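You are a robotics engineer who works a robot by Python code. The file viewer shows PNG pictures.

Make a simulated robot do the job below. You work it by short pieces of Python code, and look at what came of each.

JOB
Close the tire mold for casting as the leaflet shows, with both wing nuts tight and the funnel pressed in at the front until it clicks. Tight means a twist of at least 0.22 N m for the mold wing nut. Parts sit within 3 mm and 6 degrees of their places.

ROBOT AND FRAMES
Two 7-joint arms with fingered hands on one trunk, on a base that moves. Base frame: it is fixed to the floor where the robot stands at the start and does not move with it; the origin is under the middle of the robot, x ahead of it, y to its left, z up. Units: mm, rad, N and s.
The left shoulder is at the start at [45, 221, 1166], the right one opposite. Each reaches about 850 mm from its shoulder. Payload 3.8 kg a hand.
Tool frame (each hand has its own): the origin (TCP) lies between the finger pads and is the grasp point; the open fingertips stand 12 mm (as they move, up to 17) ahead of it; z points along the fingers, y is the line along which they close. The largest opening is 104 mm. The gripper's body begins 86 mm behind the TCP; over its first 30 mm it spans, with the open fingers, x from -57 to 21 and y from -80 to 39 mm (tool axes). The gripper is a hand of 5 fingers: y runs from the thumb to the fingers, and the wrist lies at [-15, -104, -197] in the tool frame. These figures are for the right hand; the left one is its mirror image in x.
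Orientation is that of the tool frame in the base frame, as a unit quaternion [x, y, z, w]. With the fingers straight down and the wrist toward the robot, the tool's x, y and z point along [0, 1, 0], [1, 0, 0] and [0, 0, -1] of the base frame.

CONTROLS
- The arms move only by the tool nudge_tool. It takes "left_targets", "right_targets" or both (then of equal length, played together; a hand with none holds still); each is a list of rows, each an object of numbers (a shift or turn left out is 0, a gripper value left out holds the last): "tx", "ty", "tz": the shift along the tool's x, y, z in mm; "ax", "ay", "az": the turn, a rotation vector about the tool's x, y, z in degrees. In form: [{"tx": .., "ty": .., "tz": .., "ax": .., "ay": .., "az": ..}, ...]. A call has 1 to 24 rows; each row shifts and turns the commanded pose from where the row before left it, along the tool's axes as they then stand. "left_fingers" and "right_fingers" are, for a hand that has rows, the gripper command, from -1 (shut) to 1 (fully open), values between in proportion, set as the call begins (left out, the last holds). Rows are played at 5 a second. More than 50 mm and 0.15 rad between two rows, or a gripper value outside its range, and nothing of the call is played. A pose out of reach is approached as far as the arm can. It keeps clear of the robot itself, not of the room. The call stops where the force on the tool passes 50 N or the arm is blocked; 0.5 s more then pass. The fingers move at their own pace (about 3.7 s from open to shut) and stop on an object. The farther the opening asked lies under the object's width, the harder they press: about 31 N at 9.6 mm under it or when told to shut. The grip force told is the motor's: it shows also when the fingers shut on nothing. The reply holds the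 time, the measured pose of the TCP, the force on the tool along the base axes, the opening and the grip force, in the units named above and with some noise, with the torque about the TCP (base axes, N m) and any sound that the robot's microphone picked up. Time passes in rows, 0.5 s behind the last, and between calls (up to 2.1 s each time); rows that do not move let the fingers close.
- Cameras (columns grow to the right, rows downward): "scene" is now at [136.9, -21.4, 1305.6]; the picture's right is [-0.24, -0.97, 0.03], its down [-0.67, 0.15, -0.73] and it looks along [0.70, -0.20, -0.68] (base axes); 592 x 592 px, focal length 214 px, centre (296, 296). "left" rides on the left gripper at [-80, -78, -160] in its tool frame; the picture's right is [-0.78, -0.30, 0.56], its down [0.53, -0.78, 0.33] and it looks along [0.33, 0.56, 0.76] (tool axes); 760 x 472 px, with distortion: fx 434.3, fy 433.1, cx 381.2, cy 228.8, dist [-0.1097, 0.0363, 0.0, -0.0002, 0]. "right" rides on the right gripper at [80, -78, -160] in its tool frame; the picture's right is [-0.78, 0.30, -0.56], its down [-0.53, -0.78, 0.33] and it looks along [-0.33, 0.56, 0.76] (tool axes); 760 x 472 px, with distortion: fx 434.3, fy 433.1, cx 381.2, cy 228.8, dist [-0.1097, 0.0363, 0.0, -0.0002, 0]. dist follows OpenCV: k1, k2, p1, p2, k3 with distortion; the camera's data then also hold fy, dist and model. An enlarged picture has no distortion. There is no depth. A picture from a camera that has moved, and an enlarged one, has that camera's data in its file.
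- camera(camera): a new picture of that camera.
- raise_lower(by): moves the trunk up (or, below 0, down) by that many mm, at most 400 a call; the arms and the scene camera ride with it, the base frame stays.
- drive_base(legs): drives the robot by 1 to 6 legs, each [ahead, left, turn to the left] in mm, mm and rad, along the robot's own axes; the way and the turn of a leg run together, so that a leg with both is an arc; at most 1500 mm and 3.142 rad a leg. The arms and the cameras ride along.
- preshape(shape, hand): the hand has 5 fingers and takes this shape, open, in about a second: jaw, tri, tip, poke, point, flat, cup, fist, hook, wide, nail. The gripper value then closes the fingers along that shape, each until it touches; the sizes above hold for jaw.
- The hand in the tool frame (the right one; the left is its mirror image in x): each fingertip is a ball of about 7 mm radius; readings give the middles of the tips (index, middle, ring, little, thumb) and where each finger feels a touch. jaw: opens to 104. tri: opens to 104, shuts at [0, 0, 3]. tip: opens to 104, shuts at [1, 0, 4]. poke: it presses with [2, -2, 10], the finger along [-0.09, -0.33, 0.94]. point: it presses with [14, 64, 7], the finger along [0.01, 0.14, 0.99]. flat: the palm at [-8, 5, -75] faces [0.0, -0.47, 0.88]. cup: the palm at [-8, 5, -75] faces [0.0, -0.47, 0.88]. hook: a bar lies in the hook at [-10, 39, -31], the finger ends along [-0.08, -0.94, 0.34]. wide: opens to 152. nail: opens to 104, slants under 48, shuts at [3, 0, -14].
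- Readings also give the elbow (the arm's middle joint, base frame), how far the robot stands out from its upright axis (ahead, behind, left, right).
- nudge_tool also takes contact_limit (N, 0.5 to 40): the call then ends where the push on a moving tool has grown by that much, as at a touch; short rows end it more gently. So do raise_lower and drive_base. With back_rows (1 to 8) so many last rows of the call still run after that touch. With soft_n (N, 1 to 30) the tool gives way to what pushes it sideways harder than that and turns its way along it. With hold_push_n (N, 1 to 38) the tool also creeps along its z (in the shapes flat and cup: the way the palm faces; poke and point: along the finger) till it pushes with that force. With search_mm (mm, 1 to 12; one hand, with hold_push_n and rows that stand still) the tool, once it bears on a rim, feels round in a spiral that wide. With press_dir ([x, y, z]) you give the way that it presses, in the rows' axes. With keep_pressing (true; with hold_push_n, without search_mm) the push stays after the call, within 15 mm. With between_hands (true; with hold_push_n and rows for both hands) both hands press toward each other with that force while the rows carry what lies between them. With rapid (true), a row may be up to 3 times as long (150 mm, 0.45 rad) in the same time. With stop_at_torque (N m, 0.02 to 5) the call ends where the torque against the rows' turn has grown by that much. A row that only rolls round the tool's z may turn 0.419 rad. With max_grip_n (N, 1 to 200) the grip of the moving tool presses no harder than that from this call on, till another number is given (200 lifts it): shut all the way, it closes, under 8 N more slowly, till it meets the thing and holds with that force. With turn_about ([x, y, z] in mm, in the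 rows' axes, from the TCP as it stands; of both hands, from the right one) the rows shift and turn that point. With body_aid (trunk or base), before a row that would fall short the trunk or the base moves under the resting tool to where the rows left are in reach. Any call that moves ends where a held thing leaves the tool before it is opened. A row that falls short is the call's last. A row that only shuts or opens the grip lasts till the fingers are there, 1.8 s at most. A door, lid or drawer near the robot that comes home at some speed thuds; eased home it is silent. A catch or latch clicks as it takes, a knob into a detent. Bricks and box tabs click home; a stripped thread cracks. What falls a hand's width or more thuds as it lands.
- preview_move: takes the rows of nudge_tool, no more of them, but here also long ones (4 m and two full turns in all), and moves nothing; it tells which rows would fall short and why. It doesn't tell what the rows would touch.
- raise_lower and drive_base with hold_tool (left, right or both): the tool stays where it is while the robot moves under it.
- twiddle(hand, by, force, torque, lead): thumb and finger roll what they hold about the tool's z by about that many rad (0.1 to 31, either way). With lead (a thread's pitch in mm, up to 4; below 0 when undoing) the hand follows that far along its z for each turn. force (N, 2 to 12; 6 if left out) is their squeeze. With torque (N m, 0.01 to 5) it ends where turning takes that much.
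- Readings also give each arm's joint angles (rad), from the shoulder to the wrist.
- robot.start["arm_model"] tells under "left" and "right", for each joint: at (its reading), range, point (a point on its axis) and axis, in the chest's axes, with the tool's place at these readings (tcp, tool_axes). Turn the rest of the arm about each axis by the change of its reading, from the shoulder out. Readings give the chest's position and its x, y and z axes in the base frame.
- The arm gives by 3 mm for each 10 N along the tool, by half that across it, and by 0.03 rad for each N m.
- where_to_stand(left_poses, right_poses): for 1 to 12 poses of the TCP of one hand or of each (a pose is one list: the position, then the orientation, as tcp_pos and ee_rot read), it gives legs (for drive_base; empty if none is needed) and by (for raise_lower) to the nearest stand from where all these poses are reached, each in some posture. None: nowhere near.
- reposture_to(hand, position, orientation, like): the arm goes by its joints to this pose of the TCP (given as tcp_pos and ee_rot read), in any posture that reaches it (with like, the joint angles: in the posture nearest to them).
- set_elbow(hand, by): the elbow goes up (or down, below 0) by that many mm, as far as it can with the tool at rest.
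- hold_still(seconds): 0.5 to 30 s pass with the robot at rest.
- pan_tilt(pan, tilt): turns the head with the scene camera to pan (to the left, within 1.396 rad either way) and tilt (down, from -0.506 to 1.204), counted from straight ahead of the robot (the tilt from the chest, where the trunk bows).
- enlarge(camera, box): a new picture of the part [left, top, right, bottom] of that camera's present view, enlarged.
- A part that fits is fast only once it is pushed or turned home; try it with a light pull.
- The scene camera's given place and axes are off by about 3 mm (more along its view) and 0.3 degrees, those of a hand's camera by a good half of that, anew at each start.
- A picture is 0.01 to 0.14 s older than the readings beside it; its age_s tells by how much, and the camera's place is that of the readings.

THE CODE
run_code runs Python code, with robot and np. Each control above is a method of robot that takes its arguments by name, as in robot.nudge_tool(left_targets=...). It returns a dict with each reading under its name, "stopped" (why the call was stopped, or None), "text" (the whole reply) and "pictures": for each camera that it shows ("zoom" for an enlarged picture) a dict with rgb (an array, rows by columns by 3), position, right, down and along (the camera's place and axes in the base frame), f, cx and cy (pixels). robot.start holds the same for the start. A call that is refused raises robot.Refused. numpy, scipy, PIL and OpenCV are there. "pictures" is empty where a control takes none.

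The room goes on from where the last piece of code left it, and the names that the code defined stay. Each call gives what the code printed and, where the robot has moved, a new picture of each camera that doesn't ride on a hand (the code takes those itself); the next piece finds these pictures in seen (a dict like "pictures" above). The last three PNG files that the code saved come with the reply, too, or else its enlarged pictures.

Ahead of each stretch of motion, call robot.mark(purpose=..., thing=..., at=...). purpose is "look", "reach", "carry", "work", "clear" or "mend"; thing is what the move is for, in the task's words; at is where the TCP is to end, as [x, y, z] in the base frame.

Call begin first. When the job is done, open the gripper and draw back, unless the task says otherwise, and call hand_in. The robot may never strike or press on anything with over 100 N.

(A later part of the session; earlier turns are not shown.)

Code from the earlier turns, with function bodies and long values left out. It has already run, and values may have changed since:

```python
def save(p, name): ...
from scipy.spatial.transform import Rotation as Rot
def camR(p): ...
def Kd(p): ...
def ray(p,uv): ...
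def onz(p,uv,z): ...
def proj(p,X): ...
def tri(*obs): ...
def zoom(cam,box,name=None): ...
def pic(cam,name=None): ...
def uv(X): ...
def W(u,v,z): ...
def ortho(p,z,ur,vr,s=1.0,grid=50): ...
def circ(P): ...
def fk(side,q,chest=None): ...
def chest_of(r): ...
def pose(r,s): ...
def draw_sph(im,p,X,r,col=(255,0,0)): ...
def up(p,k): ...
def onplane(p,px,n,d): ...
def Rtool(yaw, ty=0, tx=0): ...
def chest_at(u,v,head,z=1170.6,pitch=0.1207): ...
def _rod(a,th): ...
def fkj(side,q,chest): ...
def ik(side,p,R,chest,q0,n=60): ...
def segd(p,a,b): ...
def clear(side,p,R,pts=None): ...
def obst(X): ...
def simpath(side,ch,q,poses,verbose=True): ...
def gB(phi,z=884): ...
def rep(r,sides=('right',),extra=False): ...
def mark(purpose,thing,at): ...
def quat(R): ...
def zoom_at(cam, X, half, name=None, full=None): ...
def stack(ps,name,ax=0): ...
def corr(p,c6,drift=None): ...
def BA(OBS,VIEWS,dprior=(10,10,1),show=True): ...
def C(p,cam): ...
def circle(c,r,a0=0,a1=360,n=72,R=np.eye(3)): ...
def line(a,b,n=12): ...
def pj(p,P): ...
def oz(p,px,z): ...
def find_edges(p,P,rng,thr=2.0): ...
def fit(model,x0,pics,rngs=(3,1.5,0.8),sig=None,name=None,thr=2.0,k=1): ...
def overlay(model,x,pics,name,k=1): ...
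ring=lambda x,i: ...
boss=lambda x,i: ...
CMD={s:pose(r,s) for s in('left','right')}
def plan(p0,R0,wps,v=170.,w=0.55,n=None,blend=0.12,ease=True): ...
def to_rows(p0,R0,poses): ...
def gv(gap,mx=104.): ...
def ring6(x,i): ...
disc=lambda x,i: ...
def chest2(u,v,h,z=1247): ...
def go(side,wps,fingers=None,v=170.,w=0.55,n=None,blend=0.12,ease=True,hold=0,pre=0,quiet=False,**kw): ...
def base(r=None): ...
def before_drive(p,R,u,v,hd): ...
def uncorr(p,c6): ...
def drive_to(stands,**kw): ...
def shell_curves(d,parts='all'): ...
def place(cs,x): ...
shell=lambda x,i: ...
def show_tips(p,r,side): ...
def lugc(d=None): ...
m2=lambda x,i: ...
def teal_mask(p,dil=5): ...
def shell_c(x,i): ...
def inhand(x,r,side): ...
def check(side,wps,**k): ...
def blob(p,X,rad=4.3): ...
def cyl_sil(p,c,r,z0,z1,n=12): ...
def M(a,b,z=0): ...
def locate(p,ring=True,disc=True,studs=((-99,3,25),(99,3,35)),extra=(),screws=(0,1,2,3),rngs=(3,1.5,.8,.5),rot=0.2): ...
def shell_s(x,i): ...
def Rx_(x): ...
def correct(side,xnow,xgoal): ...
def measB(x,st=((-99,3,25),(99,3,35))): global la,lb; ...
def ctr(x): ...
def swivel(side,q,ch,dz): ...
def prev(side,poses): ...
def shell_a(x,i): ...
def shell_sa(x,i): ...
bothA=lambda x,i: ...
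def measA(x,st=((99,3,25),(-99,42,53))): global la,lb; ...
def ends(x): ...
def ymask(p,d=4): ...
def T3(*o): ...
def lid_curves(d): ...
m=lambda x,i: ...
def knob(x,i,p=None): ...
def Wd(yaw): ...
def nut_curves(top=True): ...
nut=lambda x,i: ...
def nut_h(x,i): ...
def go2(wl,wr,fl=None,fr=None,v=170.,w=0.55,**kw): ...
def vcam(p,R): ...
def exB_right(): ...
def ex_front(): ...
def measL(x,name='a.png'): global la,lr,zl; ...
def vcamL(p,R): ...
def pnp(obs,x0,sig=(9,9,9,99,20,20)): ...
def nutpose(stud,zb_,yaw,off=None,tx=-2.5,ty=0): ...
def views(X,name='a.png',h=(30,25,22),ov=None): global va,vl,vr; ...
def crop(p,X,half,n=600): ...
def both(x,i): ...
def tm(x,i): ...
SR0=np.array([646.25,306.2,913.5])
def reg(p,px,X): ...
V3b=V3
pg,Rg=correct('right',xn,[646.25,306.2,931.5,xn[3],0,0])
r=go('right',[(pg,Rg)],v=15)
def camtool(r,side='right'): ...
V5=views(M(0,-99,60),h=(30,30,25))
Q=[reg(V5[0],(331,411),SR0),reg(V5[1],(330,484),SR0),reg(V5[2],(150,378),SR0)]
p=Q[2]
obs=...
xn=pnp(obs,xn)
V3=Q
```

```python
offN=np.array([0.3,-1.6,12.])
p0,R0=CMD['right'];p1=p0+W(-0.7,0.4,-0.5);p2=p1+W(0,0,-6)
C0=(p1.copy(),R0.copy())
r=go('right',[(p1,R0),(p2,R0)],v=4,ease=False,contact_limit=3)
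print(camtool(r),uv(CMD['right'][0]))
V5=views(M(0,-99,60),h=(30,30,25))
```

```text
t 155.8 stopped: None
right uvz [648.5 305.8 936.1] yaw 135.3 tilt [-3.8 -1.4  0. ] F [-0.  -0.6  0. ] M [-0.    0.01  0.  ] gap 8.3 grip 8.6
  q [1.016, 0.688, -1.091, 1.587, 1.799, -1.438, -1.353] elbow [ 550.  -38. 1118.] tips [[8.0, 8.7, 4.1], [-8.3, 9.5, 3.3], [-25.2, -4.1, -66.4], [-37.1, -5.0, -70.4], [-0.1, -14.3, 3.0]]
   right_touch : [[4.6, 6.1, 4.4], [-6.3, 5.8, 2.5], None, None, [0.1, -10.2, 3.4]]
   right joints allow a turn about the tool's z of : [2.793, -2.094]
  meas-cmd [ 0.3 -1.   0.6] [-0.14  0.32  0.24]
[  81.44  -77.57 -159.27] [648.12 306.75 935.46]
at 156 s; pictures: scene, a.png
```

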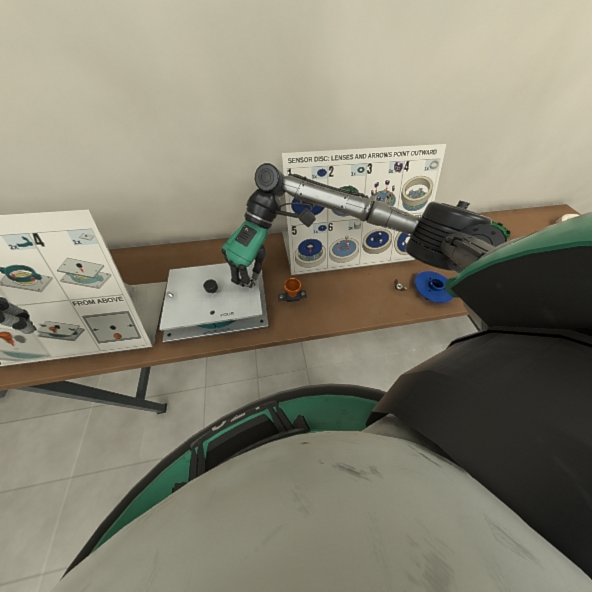

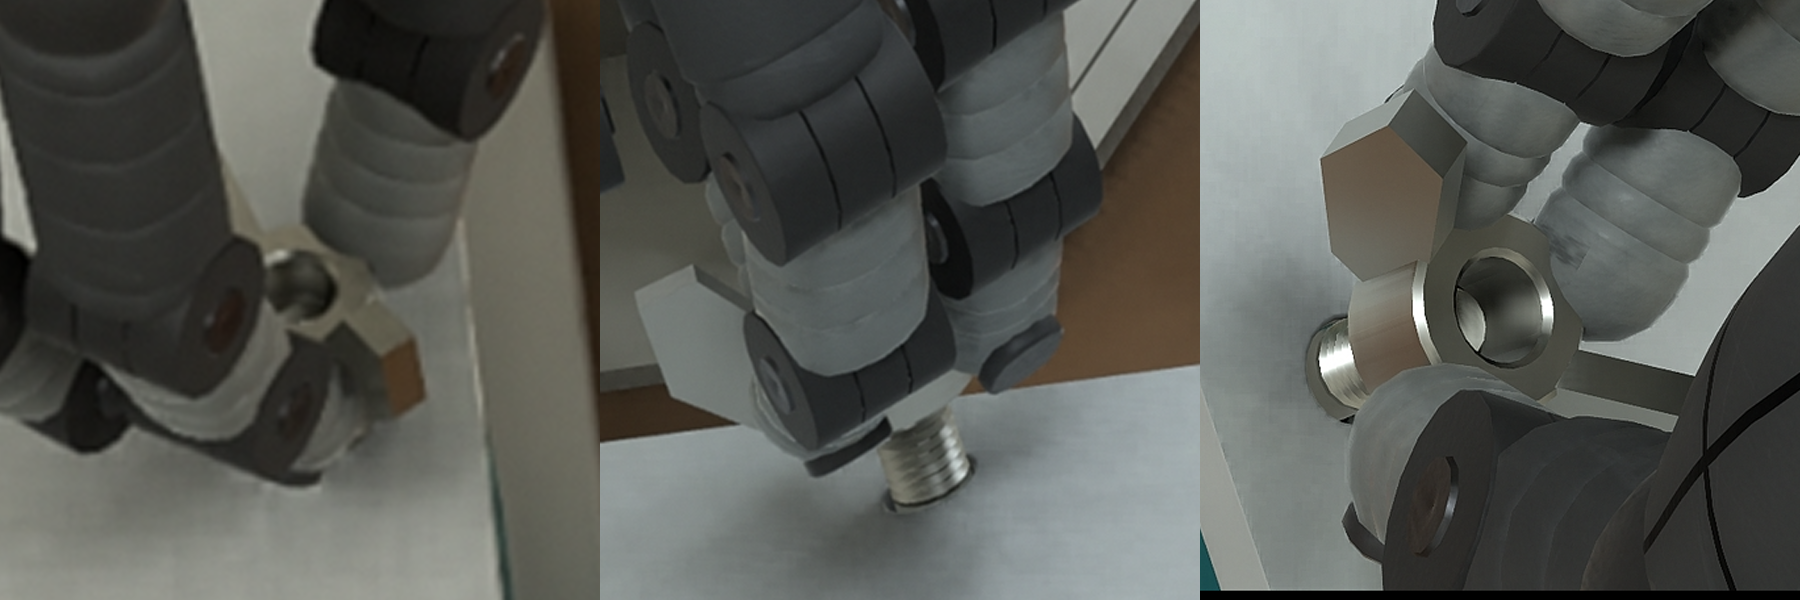

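```python
p0,R0=CMD['right'];C0=(p0.copy(),R0.copy())
r=go('right',[(p0+W(0,0,-10.5),R0)],v=4,ease=False,contact_limit=3)
print(camtool(r),uv(CMD['right'][0]))
V5=views(M(0,-99,52),h=(30,30,25))
```

```text
t 158.3 stopped: stopped in row 10 (right hand): the force on the tool changed by as much as was asked; the commanded pose now lies on the row's line, as far along as the tool got
right uvz [648.1 304.3 929.7] yaw 135.3 tilt [-3.8 -1.4  0. ] F [-0.7 -1.7  1. ] M [-0.03  0.05 -0.01] gap 8.2 grip 9.2
  q [1.005, 0.686, -1.094, 1.58, 1.794, -1.433, -1.363] elbow [ 548.  -37. 1115.] tips [[8.0, 8.7, 4.1], [-8.3, 9.5, 3.3], [-25.2, -4.1, -66.4], [-37.1, -5.0, -70.4], [-0.1, -14.3, 3.0]]
   right_touch : [[4.6, 6.4, 3.7], [-5.8, 4.7, 2.2], None, None, [0.8, -8.8, 2.6]]
   right joints allow a turn about the tool's z of : [2.793, -2.094]
   stopped in row 10 (right hand) : the force on the tool changed by as much as was asked; the commanded pose now lies on the row's line, as far along as the tool got
  meas-cmd [ 0.  -2.4 -0. ] [-0.14  0.32  0.24]
[  81.55  -76.12 -160.58] [648.12 306.75 929.72]
at 158 s; pictures: scene, a.png
```

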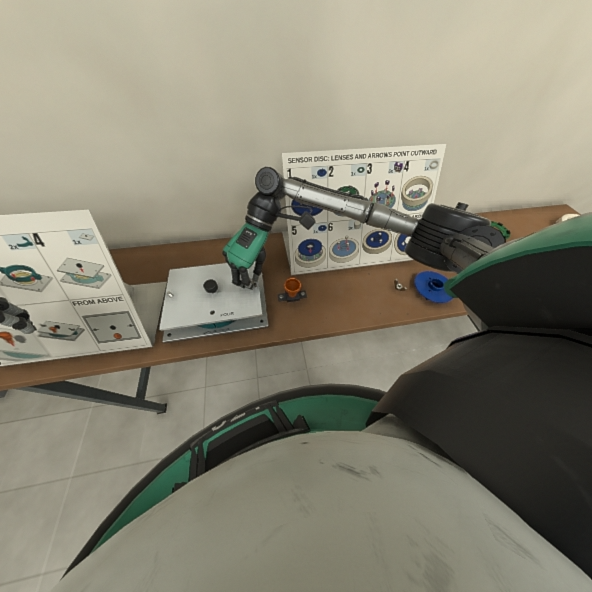

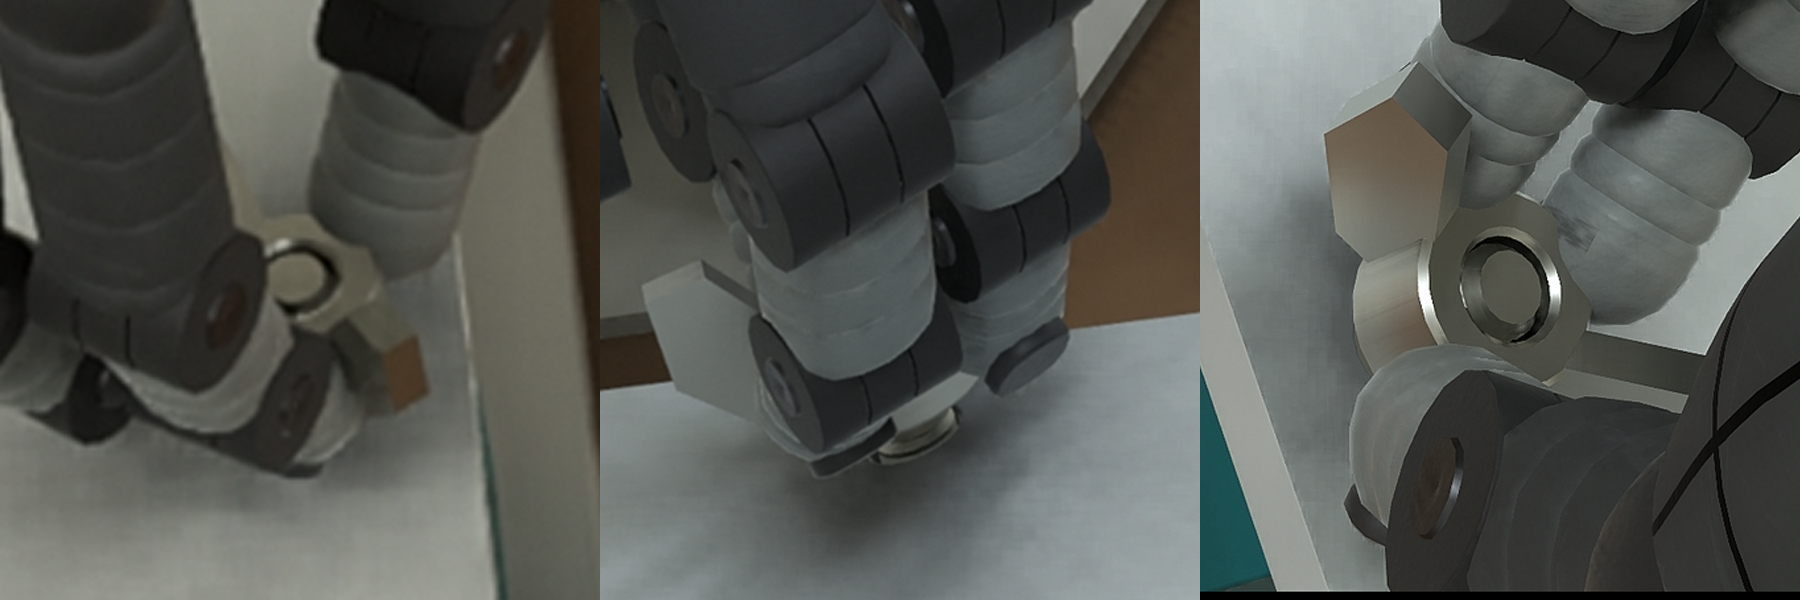

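```python
def turn_rows(R0,deg,n,dz=0.):
    ax=R0.T@np.array([0,0,-1.]);return [{'ax':float(ax[0]*deg/n),'ay':float(ax[1]*deg/n),'az':float(ax[2]*deg/n),'tx':float(ax[0]*dz/n),'ty':float(ax[1]*dz/n),'tz':float(ax[2]*dz/n)}]*n
def turned(pR,deg,dz=0.):
    p0,R0=pR;c=p0+R0@offN;R1=Rot.from_euler('z',-deg,degrees=True).as_matrix()@R0;return c-R1@offN-np.array([0,0,dz]),R1
p0,R0=CMD['right'];C0=(p0.copy(),R0.copy())
e=turned(C0,120)
ok=check('right',[turned(C0,60),e,(e[0]+e[1]@np.array([0,47,0]),e[1]),(e[0]+e[1]@np.array([18,30,0]),e[1]),(e[0]+e[1]@np.array([-18,30,0]),e[1])])
print(ok)
if ok:
    mark('work','wing nut',e[0])
    r=robot.nudge_tool(right_targets=turn_rows(R0,120,16),turn_about=[float(x) for x in offN],hold_push_n=3,press_dir=[float(x) for x in R0.T@np.array([0,0,-1.])],stop_at_torque=0.2)
    rep(r);print(camtool(r),uv(e[0]))
    V5=views(M(0,-99,52),h=(30,30,25))
```

```text
rows 24 max step 14.2 mm 0.107 rad ik 0.001 [ 0.73  0.72 -1.04  2.14  0.3  -1.51  1.12] [(('wrist', 'leaf2'), 54), (('fore', 'leaf2'), 71), (('f4', 'leaf2'), 73), (('fl', 'leaf2'), 74)]
every row is in reach
True
t 162.0 stopped: None
right uvz [649.7 305.9 927.8] yaw 15.0 tilt [-3.6 -1.5  0. ] F [-0.2 -3.3  2.6] M [-0.03  0.03  0.02] gap 7.8 grip 9.1
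  q [0.644, 0.679, -1.026, 2.213, 0.216, -1.581, 1.133] elbow [ 491.  -55. 1053.] tips [[9.6, 9.0, 3.0], [-8.3, 9.5, 3.3], [-25.2, -4.1, -66.4], [-37.1, -5.0, -70.4], [-0.9, -15.5, 3.4]]
   right_touch : [[5.1, 6.1, 2.8], [-6.0, 4.8, 2.4], None, None, [1.2, -8.9, 2.5]]
   right joints allow a turn about the tool's z of : [0.524, -4.189]
[  80.91  -78.74 -160.51] [649.54 306.47 929.72]
at 162 s; pictures: scene, a.png
```

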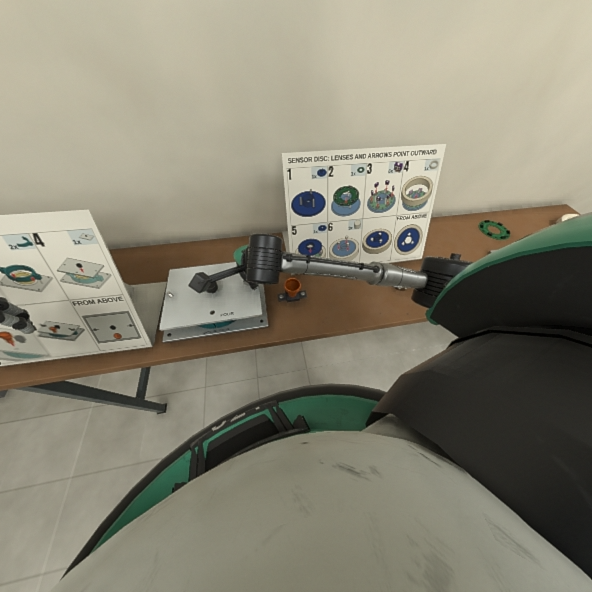

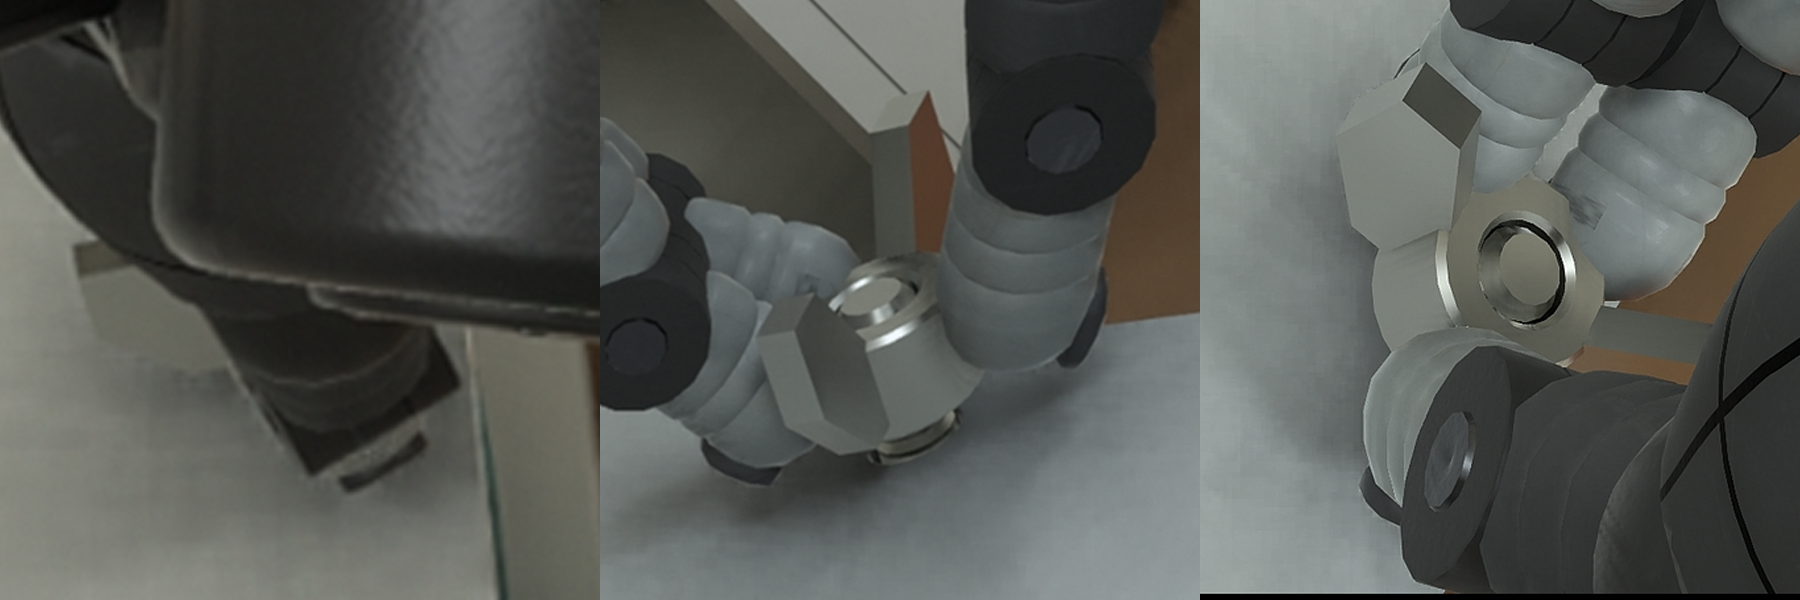

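```python
CMD['right']=(e[0]-np.array([0,0,1.9]),e[1])
def Lpic(stud,half=26,shift=(-2.21,-1.49,0.06),n=700):
    X=np.array([stud[0],stud[1],925.]);p=C(zoom_at('left',W(*X),half+3),'left');p['position']=p['position']+W(*shift);return crop(p,X,half,n)
def wing_curves():
    cs=[circle([0,0,10.5],4.6,n=24)]
    poly=[(7.8,10.5),(14,19.7),(20,19.7),(20,10.6),(12,1),(7.8,1)]
    for s in(-1,1):
        for y in(-2,2):
            for a,b in zip(poly[:-1],poly[1:]):cs.append(line([s*a[0],y,a[1]],[s*b[0],y,b[1]],6))
    return cs
PLn=Lpic(SR0)
wm=lambda x,i:place(wing_curves(),[SR0[0],SR0[1],x[0],x[1],0,0])+[circle([*SR0[:2],929.5],2.6,n=16),circle(SR0,4.7,n=24)]
overlay(wm,[918.5,91],[PLn,reg(V5[2],(330,268),[*SR0[:2],929.5])][:1],'a.png')
```

```text
reg [-1.32 -1.02 -0.5 ]
at 162 s; pictures: a.png
```

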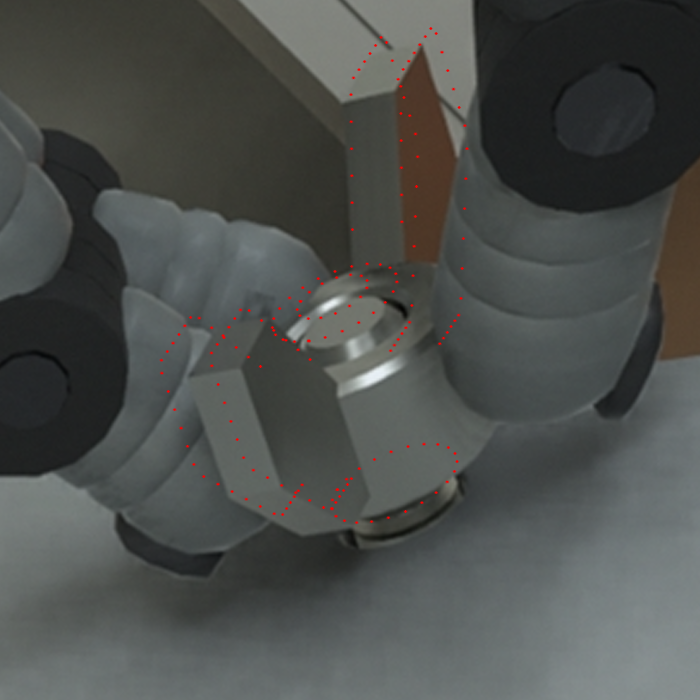

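```python
p=PLn
obs=[(p,(20,-2,19.7),(191,376)),(p,(20,2,19.7),(243,367)),(p,(14,2,19.7),(264,320)),(p,(14,-2,19.7),(213,328)),(p,(20,-2,10.6),(230,497)),(p,(20,2,10.6),(281,486)),(p,(12,-2,1),(303,535)),(p,(12,2,1),(356,525)),
(p,(-14,-2,19.7),(342,102)),(p,(-14,2,19.7),(396,92)),(p,(-20,2,19.7),(421,44))]
xn=pnp(obs,[*SR0[:2],917.5,95,0,0],sig=(.3,.3,9,99,1,1))
overlay(lambda x,i:place(wing_curves(),x),xn,[p],'a.png')
```

```text
pnp [645.98 306.11 916.98  95.98  -0.28   0.15] [0.4  0.31 0.36 0.37 0.58 0.46 0.08 0.15 0.14 0.13 0.07]
at 162 s; pictures: a.png
```

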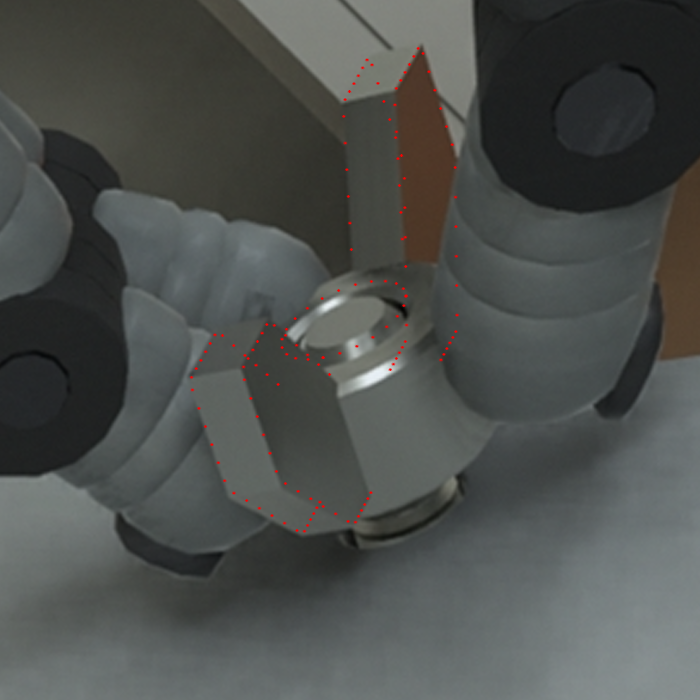

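```python
p=dict(V5[1]);p['position']=p['position']+W(-2.21,-1.49,0.06)
pnp([(p,(-20,2,19.7),(41,285)),(p,(-14,2,19.7),(100,259)),(p,(-20,-2,10.6),(76,393))],[645.98,306.11,917.5,211,0,0],sig=(.05,.05,9,99,.1,.1))
def thumb_at(stud,ang,rad,z,R,tip,bias):
    a=np.radians(ang);return W(stud[0]+rad*np.cos(a),stud[1]+rad*np.sin(a),z)+bias-R@np.array(tip),R
pc,Rc=CMD['right'];biasR=pc+Rc@offN-W(*SR0[:2],917.0);print('bias',uv(biasR))
```

```text
pnp [645.99 306.12 917.74 215.08  -0.     0.01] [0.43 0.29 0.78]
bias [ 2.5   0.   -1.26]
at 162 s; pictures: none, as the robot has not moved
```

```python
TT=(0.,-30.8,3.1);biasR=W(2.5,0.3,-0.5)
s0=thumb_at(SR0,190,17.5,929.5,Rc,TT,biasR);print(uv(s0[0]-pc))
mark('work','wing nut',s0[0])
r=go('right',[s0],fingers=gv(46),pre=2,n=6)
TT=r['right_fingertips'][4]
def spin(stud,a0,a1,R,z,bias,rad=17.5,step=20.,lim=5):
    n=int(np.ceil(abs(a1-a0)/step));an=np.linspace(a0,a1,n+1)[1:];ps=[thumb_at(stud,a,rad,z,R,TT,bias) for a in an];p0,R0=CMD['right'];rows=to_rows(p0,R0,ps)
    nc=int(np.ceil(n/24));sz=int(np.ceil(n/nc));aend=a1
    for i in range(nc):
        r=robot.nudge_tool(right_targets=rows[i*sz:(i+1)*sz],contact_limit=lim)
        if r['stopped']:break
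    if r['stopped']:
        import re;m=re.search(r'row (\d+)',r['stopped']);k=i*sz+(int(m.group(1))-1 if m else len(rows[i*sz:(i+1)*sz])-1)
        pm=pose(r,'right')[0];aa=np.linspace(an[k]+2*step,an[k],81);aend=min(aa,key=lambda a:np.linalg.norm(thumb_at(stud,a,rad,z,R,TT,bias)[0]-pm))
    CMD['right']=thumb_at(stud,aend,rad,z,R,TT,bias);rep(r);print('ang',aend);return r,aend
if not r['stopped'] and np.linalg.norm(r['right_ft_force'])<3:
    r,ang=spin(SR0,190,190-430,Rc,929.3,biasR)
V5=views(M(0,-99,52),h=(34,34,34))
```

```text
[11.44  5.03  6.24]
t 166.1 stopped: None
right uvz [661.3 311.3 931.9] yaw 15.0 tilt [-3.6 -1.5  0. ] F [ 0.5  0.2 -0.1] M [ 0.01 -0.01  0.04] gap 46.1 grip 0.0
  q [0.667, 0.654, -1.014, 2.175, 0.234, -1.578, 1.112] elbow [ 499.  -47. 1051.] tips [[9.3, 30.7, 4.2], [-9.2, 29.9, 4.2], [-25.5, -6.8, -56.0], [-36.6, -8.0, -61.5], [0.3, -31.3, 2.9]]
   right joints allow a turn about the tool's z of : [0.524, -4.189]
  meas-cmd [ 0.3 -0.2 -2.2] [ 0.21  0.16 -0.03]
t 171.9 stopped: None
right uvz [669.  329.4 932.9] yaw 15.3 tilt [-3.5 -1.9  0.1] F [-2.3 -0.4 -0.1] M [-0.01 -0.03  0.03] gap 46.1 grip 0.0
  q [0.698, 0.585, -1.025, 2.105, 0.227, -1.585, 1.089] elbow [ 505.  -28. 1050.] tips [[9.3, 30.7, 4.2], [-9.2, 29.9, 4.2], [-25.5, -6.8, -56.0], [-36.6, -8.0, -61.5], [2.1, -32.4, 2.7]]
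   right_touch : [None, None, None, None, [0.5, -25.5, 3.7]]
   right joints allow a turn about the tool's z of : [0.524, -4.189]
ang -240
at 172 s; pictures: scene, a.png
```

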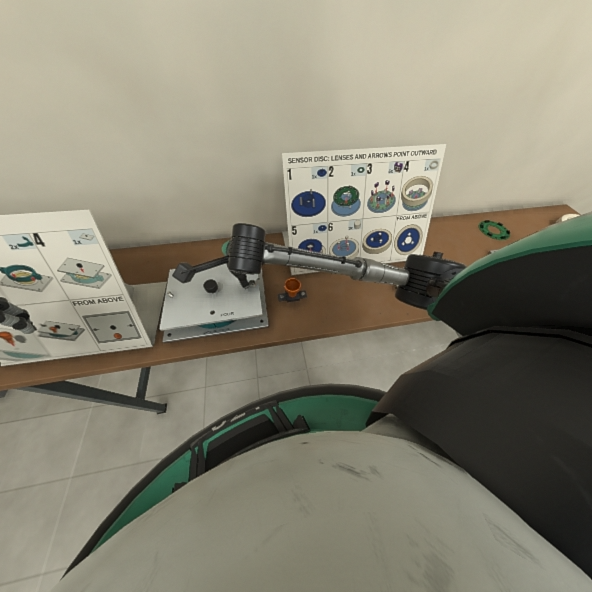

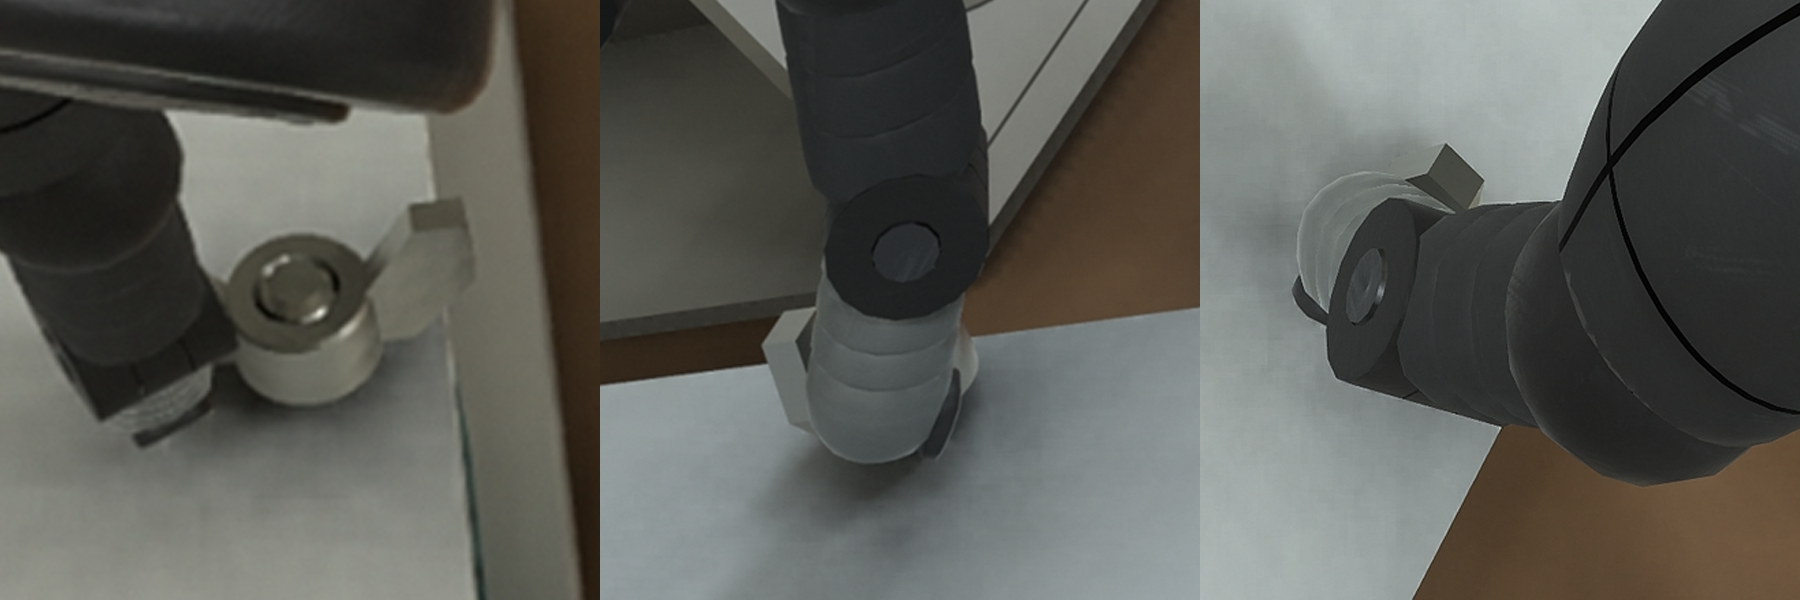

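```python
p=dict(V5[1]);p['position']=p['position']+W(-2.21,-1.49,0.06)
x1=pnp([(p,(20,-2,19.7),(161,347)),(p,(20,2,19.7),(197,341)),(p,(14,-2,19.7),(181,312)),(p,(20,-2,10.6),(187,424))],[645.98,306.11,916,88,0,0],sig=(.05,.05,9,99,.1,.1))
r,ang=spin(SR0,ang,ang-480,Rc,928.8,biasR,lim=6)
V5=views(M(0,-99,52),h=(34,34,34))
```

```text
pnp [645.99 306.12 915.42  90.24  -0.01   0.02] [0.12 0.39 0.52 0.66]
t 178.8 stopped: None
right uvz [698.  314.6 932.6] yaw 15.1 tilt [-3.5 -1.7  0.1] F [0.7 3.1 0.6] M [ 0.01 -0.01 -0.1 ] gap 43.9 grip 0.0
  q [0.703, 0.627, -0.977, 2.066, 0.271, -1.524, 1.047] elbow [ 507.  -35. 1058.] tips [[9.3, 30.7, 4.2], [-9.2, 29.9, 4.2], [-25.5, -6.8, -56.0], [-36.6, -8.0, -61.5], [-0.2, -28.5, 3.1]]
   right_touch : [None, None, None, None, [-5.2, -37.2, -3.5]]
   right joints allow a turn about the tool's z of : [0.698, -4.014]
ang -720
at 179 s; pictures: scene, a.png
```

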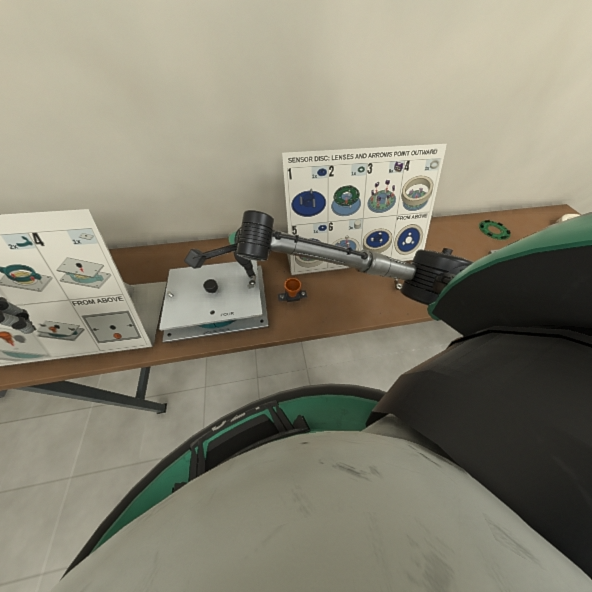

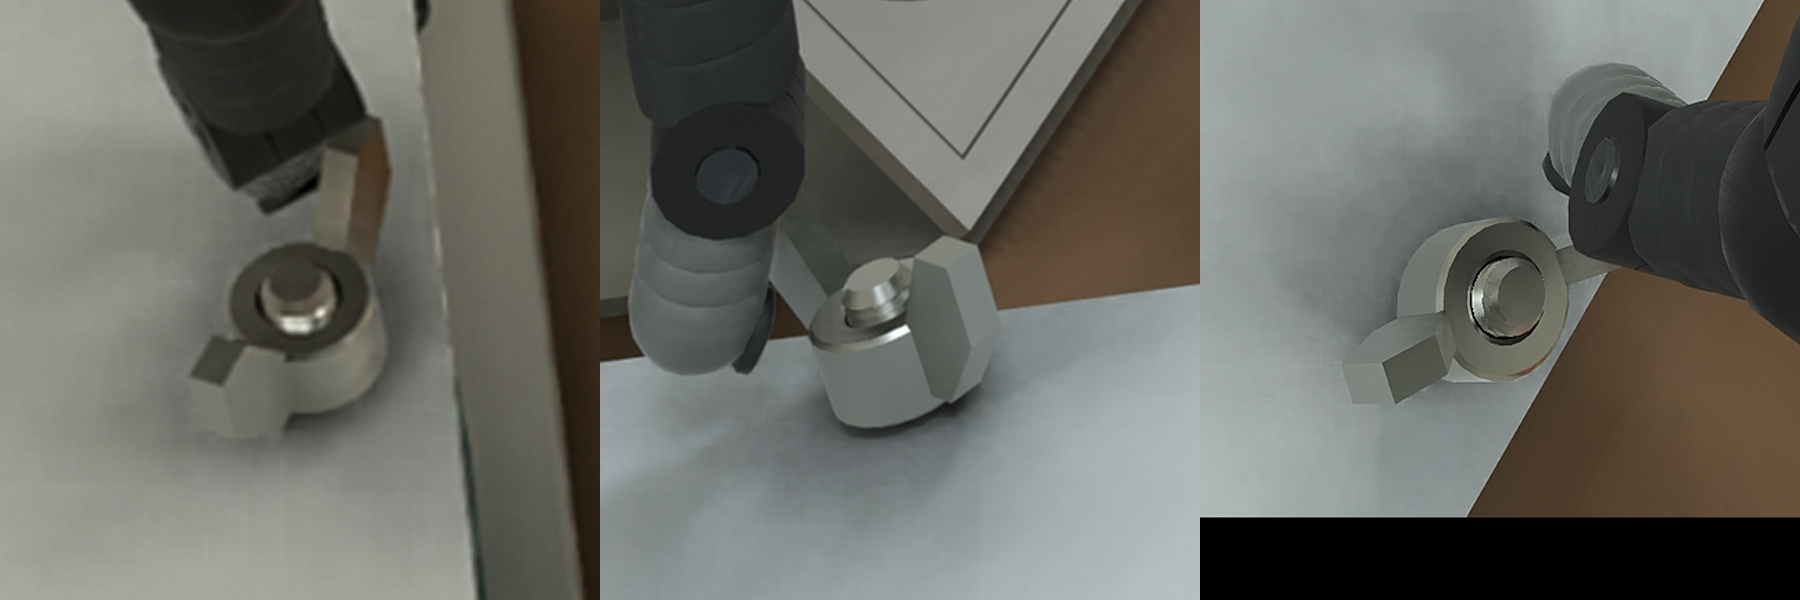

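```python
p=dict(V5[1]);p['position']=p['position']+W(-2.21,-1.49,0.06)
x1=pnp([(p,(20,-2,19.7),(346,269)),(p,(20,2,19.7),(378,246)),(p,(14,-2,19.7),(313,257)),(p,(14,2,19.7),(347,235)),(p,(20,-2,10.6),(371,346)),(p,(20,2,10.6),(401,322)),(p,(12,-2,1),(349,403))],[645.98,306.11,914,155,0,0],sig=(.05,.05,9,99,.1,.1))
overlay(lambda x,i:place(wing_curves(),x)+[circle(SR0,8,n=36)],x1,[V5[0],p],'a.png')
print(TT)
```

```text
pnp [645.97 306.1  916.51 151.87   0.02  -0.03] [0.2  0.14 0.29 0.49 0.42 0.21 0.11]
[0.3, -31.3, 2.9]
at 179 s; pictures: a.png
```

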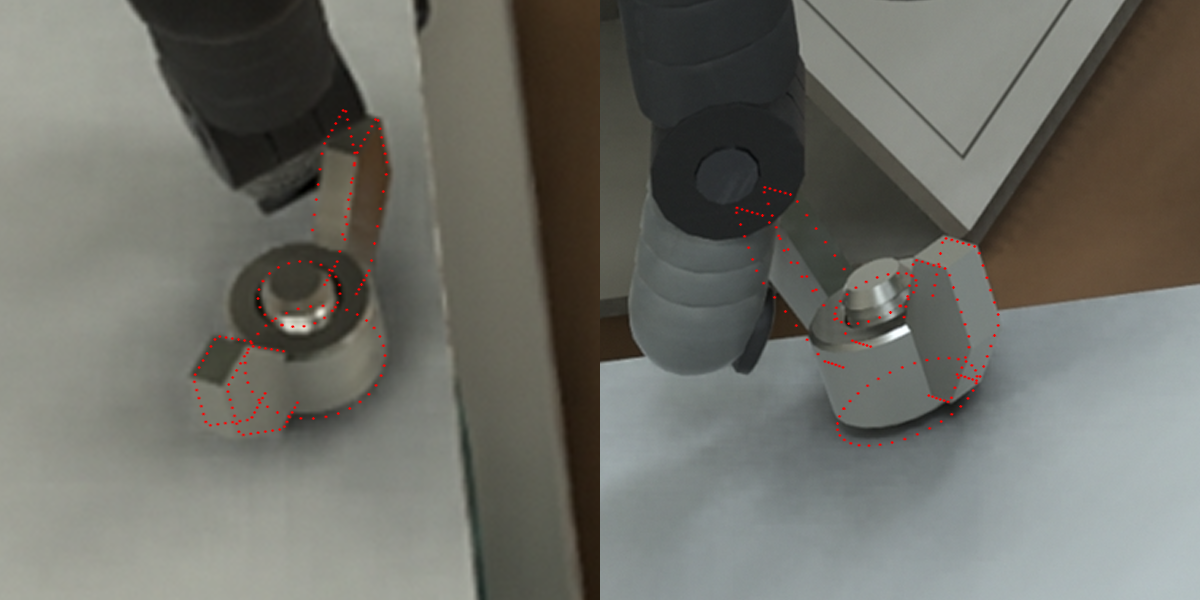

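```python
r,ang=spin(SR0,ang,ang-260,Rc,928.0,biasR,rad=15.5,step=15,lim=7)
V5=views(M(0,-99,52),h=(34,34,34))
```

```text
t 183.0 stopped: None
right uvz [676.4 329.5 932.6] yaw 15.3 tilt [-3.4 -1.8  0.1] F [-2.3 -0.6  0. ] M [ 0.02  0.01 -0.04] gap 45.0 grip 0.0
  q [0.703, 0.583, -1.016, 2.086, 0.234, -1.573, 1.079] elbow [ 505.  -24. 1049.] tips [[9.3, 30.7, 4.2], [-9.2, 29.9, 4.2], [-25.5, -6.8, -56.0], [-36.6, -8.0, -61.5], [1.1, -31.0, 2.6]]
   right_touch : [None, None, None, None, [-2.1, -26.6, 3.7]]
   right joints allow a turn about the tool's z of : [1.745, -4.014]
ang -980
at 183 s; pictures: scene, a.png
```

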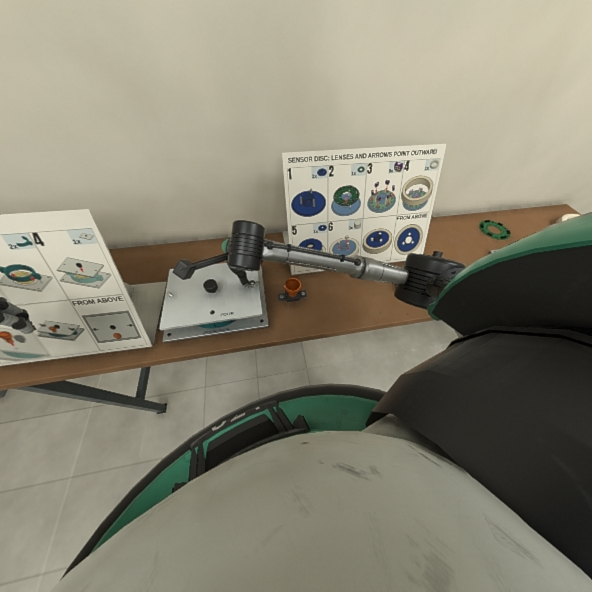

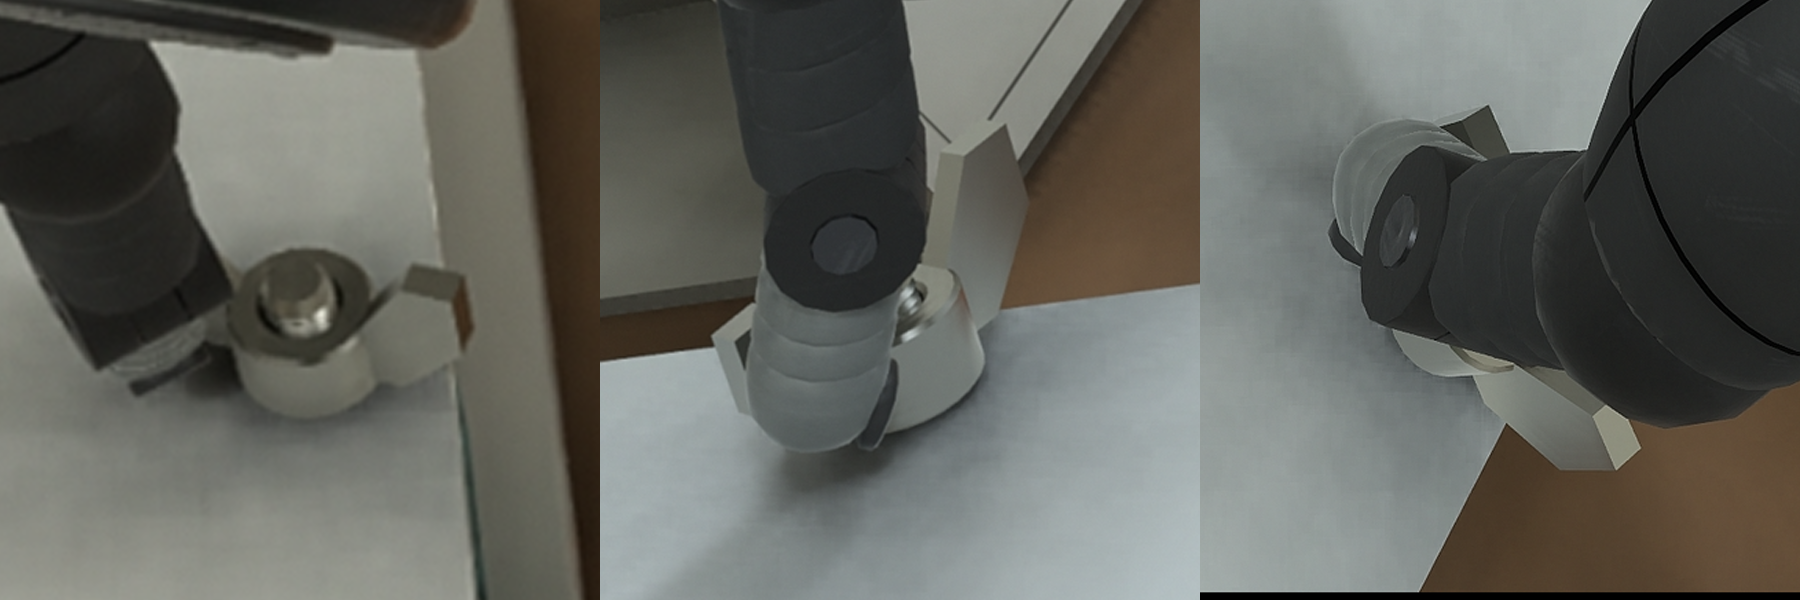

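```python
p=dict(V5[1]);p['position']=p['position']+W(-2.21,-1.49,0.06)
x2=pnp([(p,(-20,2,19.7),(404,123)),(p,(-14,2,19.7),(362,156)),(p,(-14,-2,19.7),(342,154)),(p,(-20,2,10.6),(428,201)),(p,(20,-2,19.7),(111,339)),(p,(20,2,19.7),(134,341))],[645.98,306.11,914,65,0,0],sig=(.05,.05,9,99,.1,.1))
if x2[2]<x1[2]-0.4:
    r,ang=spin(SR0,ang,ang-300,Rc,927.5,biasR,rad=15.5,step=15,lim=7)
    V5=views(M(0,-99,52),h=(34,34,34))
```

```text
pnp [645.88 306.05 915.74  65.63   0.08  -0.11] [0.37 0.29 0.4  0.5  0.36 0.49]
t 188.0 stopped: None
right uvz [662.8 315.6 931.1] yaw 15.6 tilt [-3.3 -2.   0.1] F [ 0.  -5.9 -0.1] M [-0.04 -0.    0.17] gap 47.8 grip 0.0
  q [0.672, 0.628, -1.016, 2.147, 0.227, -1.581, 1.091] elbow [ 500.  -36. 1047.] tips [[9.3, 30.7, 4.2], [-9.2, 29.9, 4.2], [-25.5, -6.8, -56.0], [-36.6, -8.0, -61.5], [-1.5, -34.6, 3.3]]
   right_touch : [None, None, None, None, [2.0, -29.6, 2.4]]
   right joints allow a turn about the tool's z of : [0.524, -4.189]
ang -1280
at 188 s; pictures: scene, a.png
```

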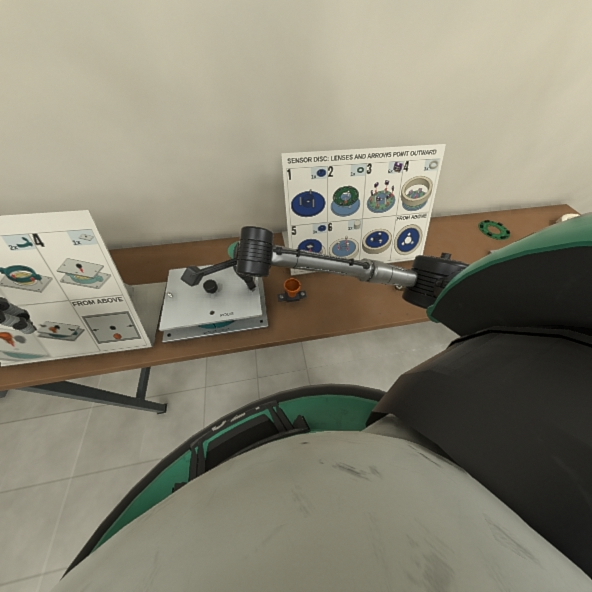

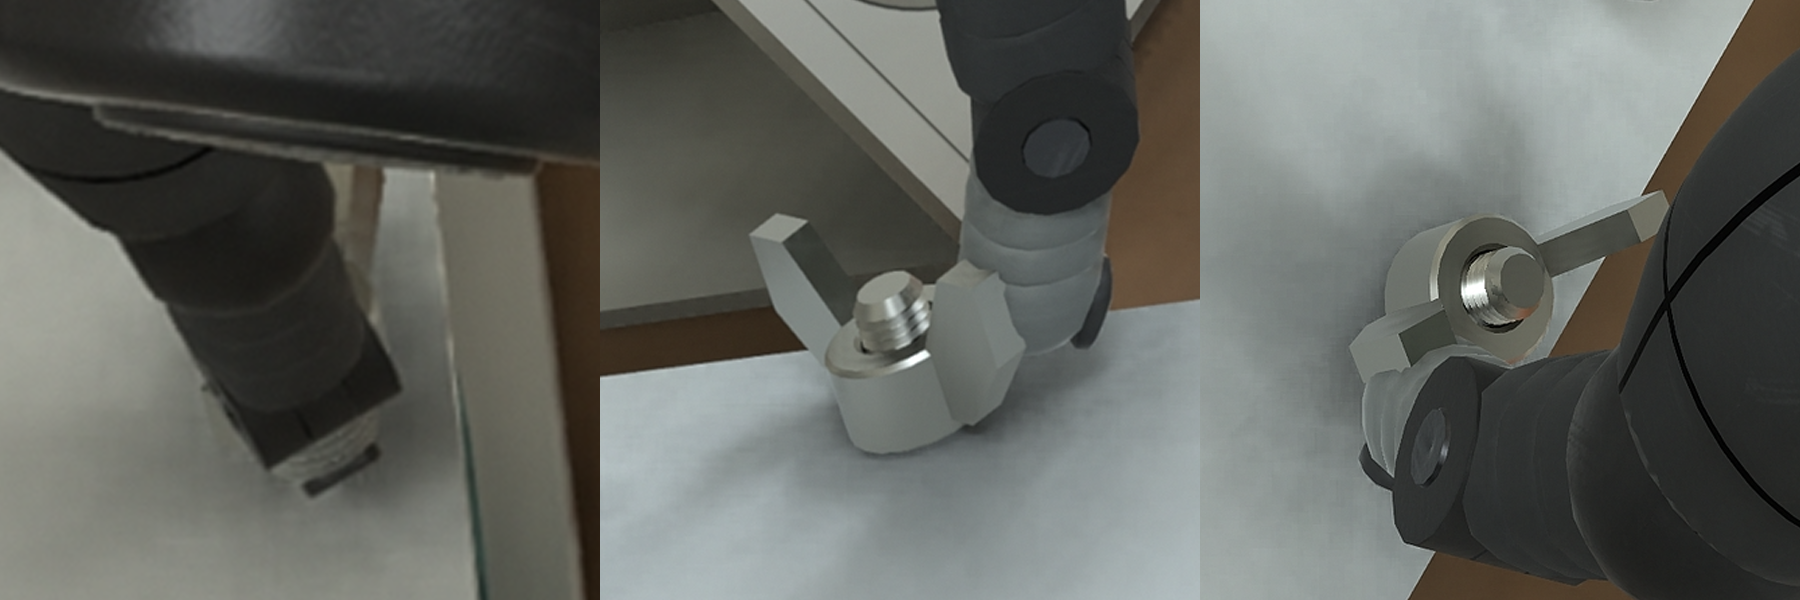

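```python
hubT=np.array([0.,-1.2,3.5])
def hubpose(stud,yaw,ztcp,bias):
    R=Rtool(yaw,0,-2.5);p=W(stud[0],stud[1],0)+bias-R@hubT;p[2]=ztcp;return p,R
g=hubpose(SR0,60,926.5,W(2.2,0.2,0))
R1=Rtool(25,-1,-3);m1=thumb_at(SR0,200,20,928.5,R1,TT,biasR)
if check('right',[m1,g,hubpose(SR0,-15,926.5,W(2.2,0.2,0))]):
    mark('reach','wing nut',g[0])
    r=go('right',[m1,g],v=30,w=0.6,fingers=gv(30))
    V5=views(M(0,-99,52),h=(34,34,34))
```

```text
rows 21 max step 4.5 mm 0.105 rad ik 0.000 [ 0.63  0.44 -1.02  2.07  0.03 -1.96  1.47] [(('f4', 'leaf2'), 96), (('k4', 'leaf2'), 100), (('palm', 'leaf2'), 106), (('f1', 'leaf2'), 112)]
every row is in reach
t 190.1 stopped: None
right uvz [650.2 306.3 926.6] yaw 60.2 tilt [-2.5 -0.1  0. ] F [ 0.  -0.4  0.3] M [ 0.01 -0.01 -0.02] gap 31.3 grip 0.0
  q [0.733, 0.922, -1.004, 2.135, 0.862, -1.002, 0.3] elbow [ 494. -109. 1102.] tips [[8.0, 21.8, 4.7], [-7.7, 21.9, 4.9], [-25.0, -7.2, -55.1], [-36.6, -8.0, -61.5], [-0.1, -24.3, 3.2]]
   right joints allow a turn about the tool's z of : [1.396, -3.316]
  meas-cmd [ 1.2 -1.   0.1] [-0.03 -0.08  0.18]
at 190 s; pictures: scene, a.png
```

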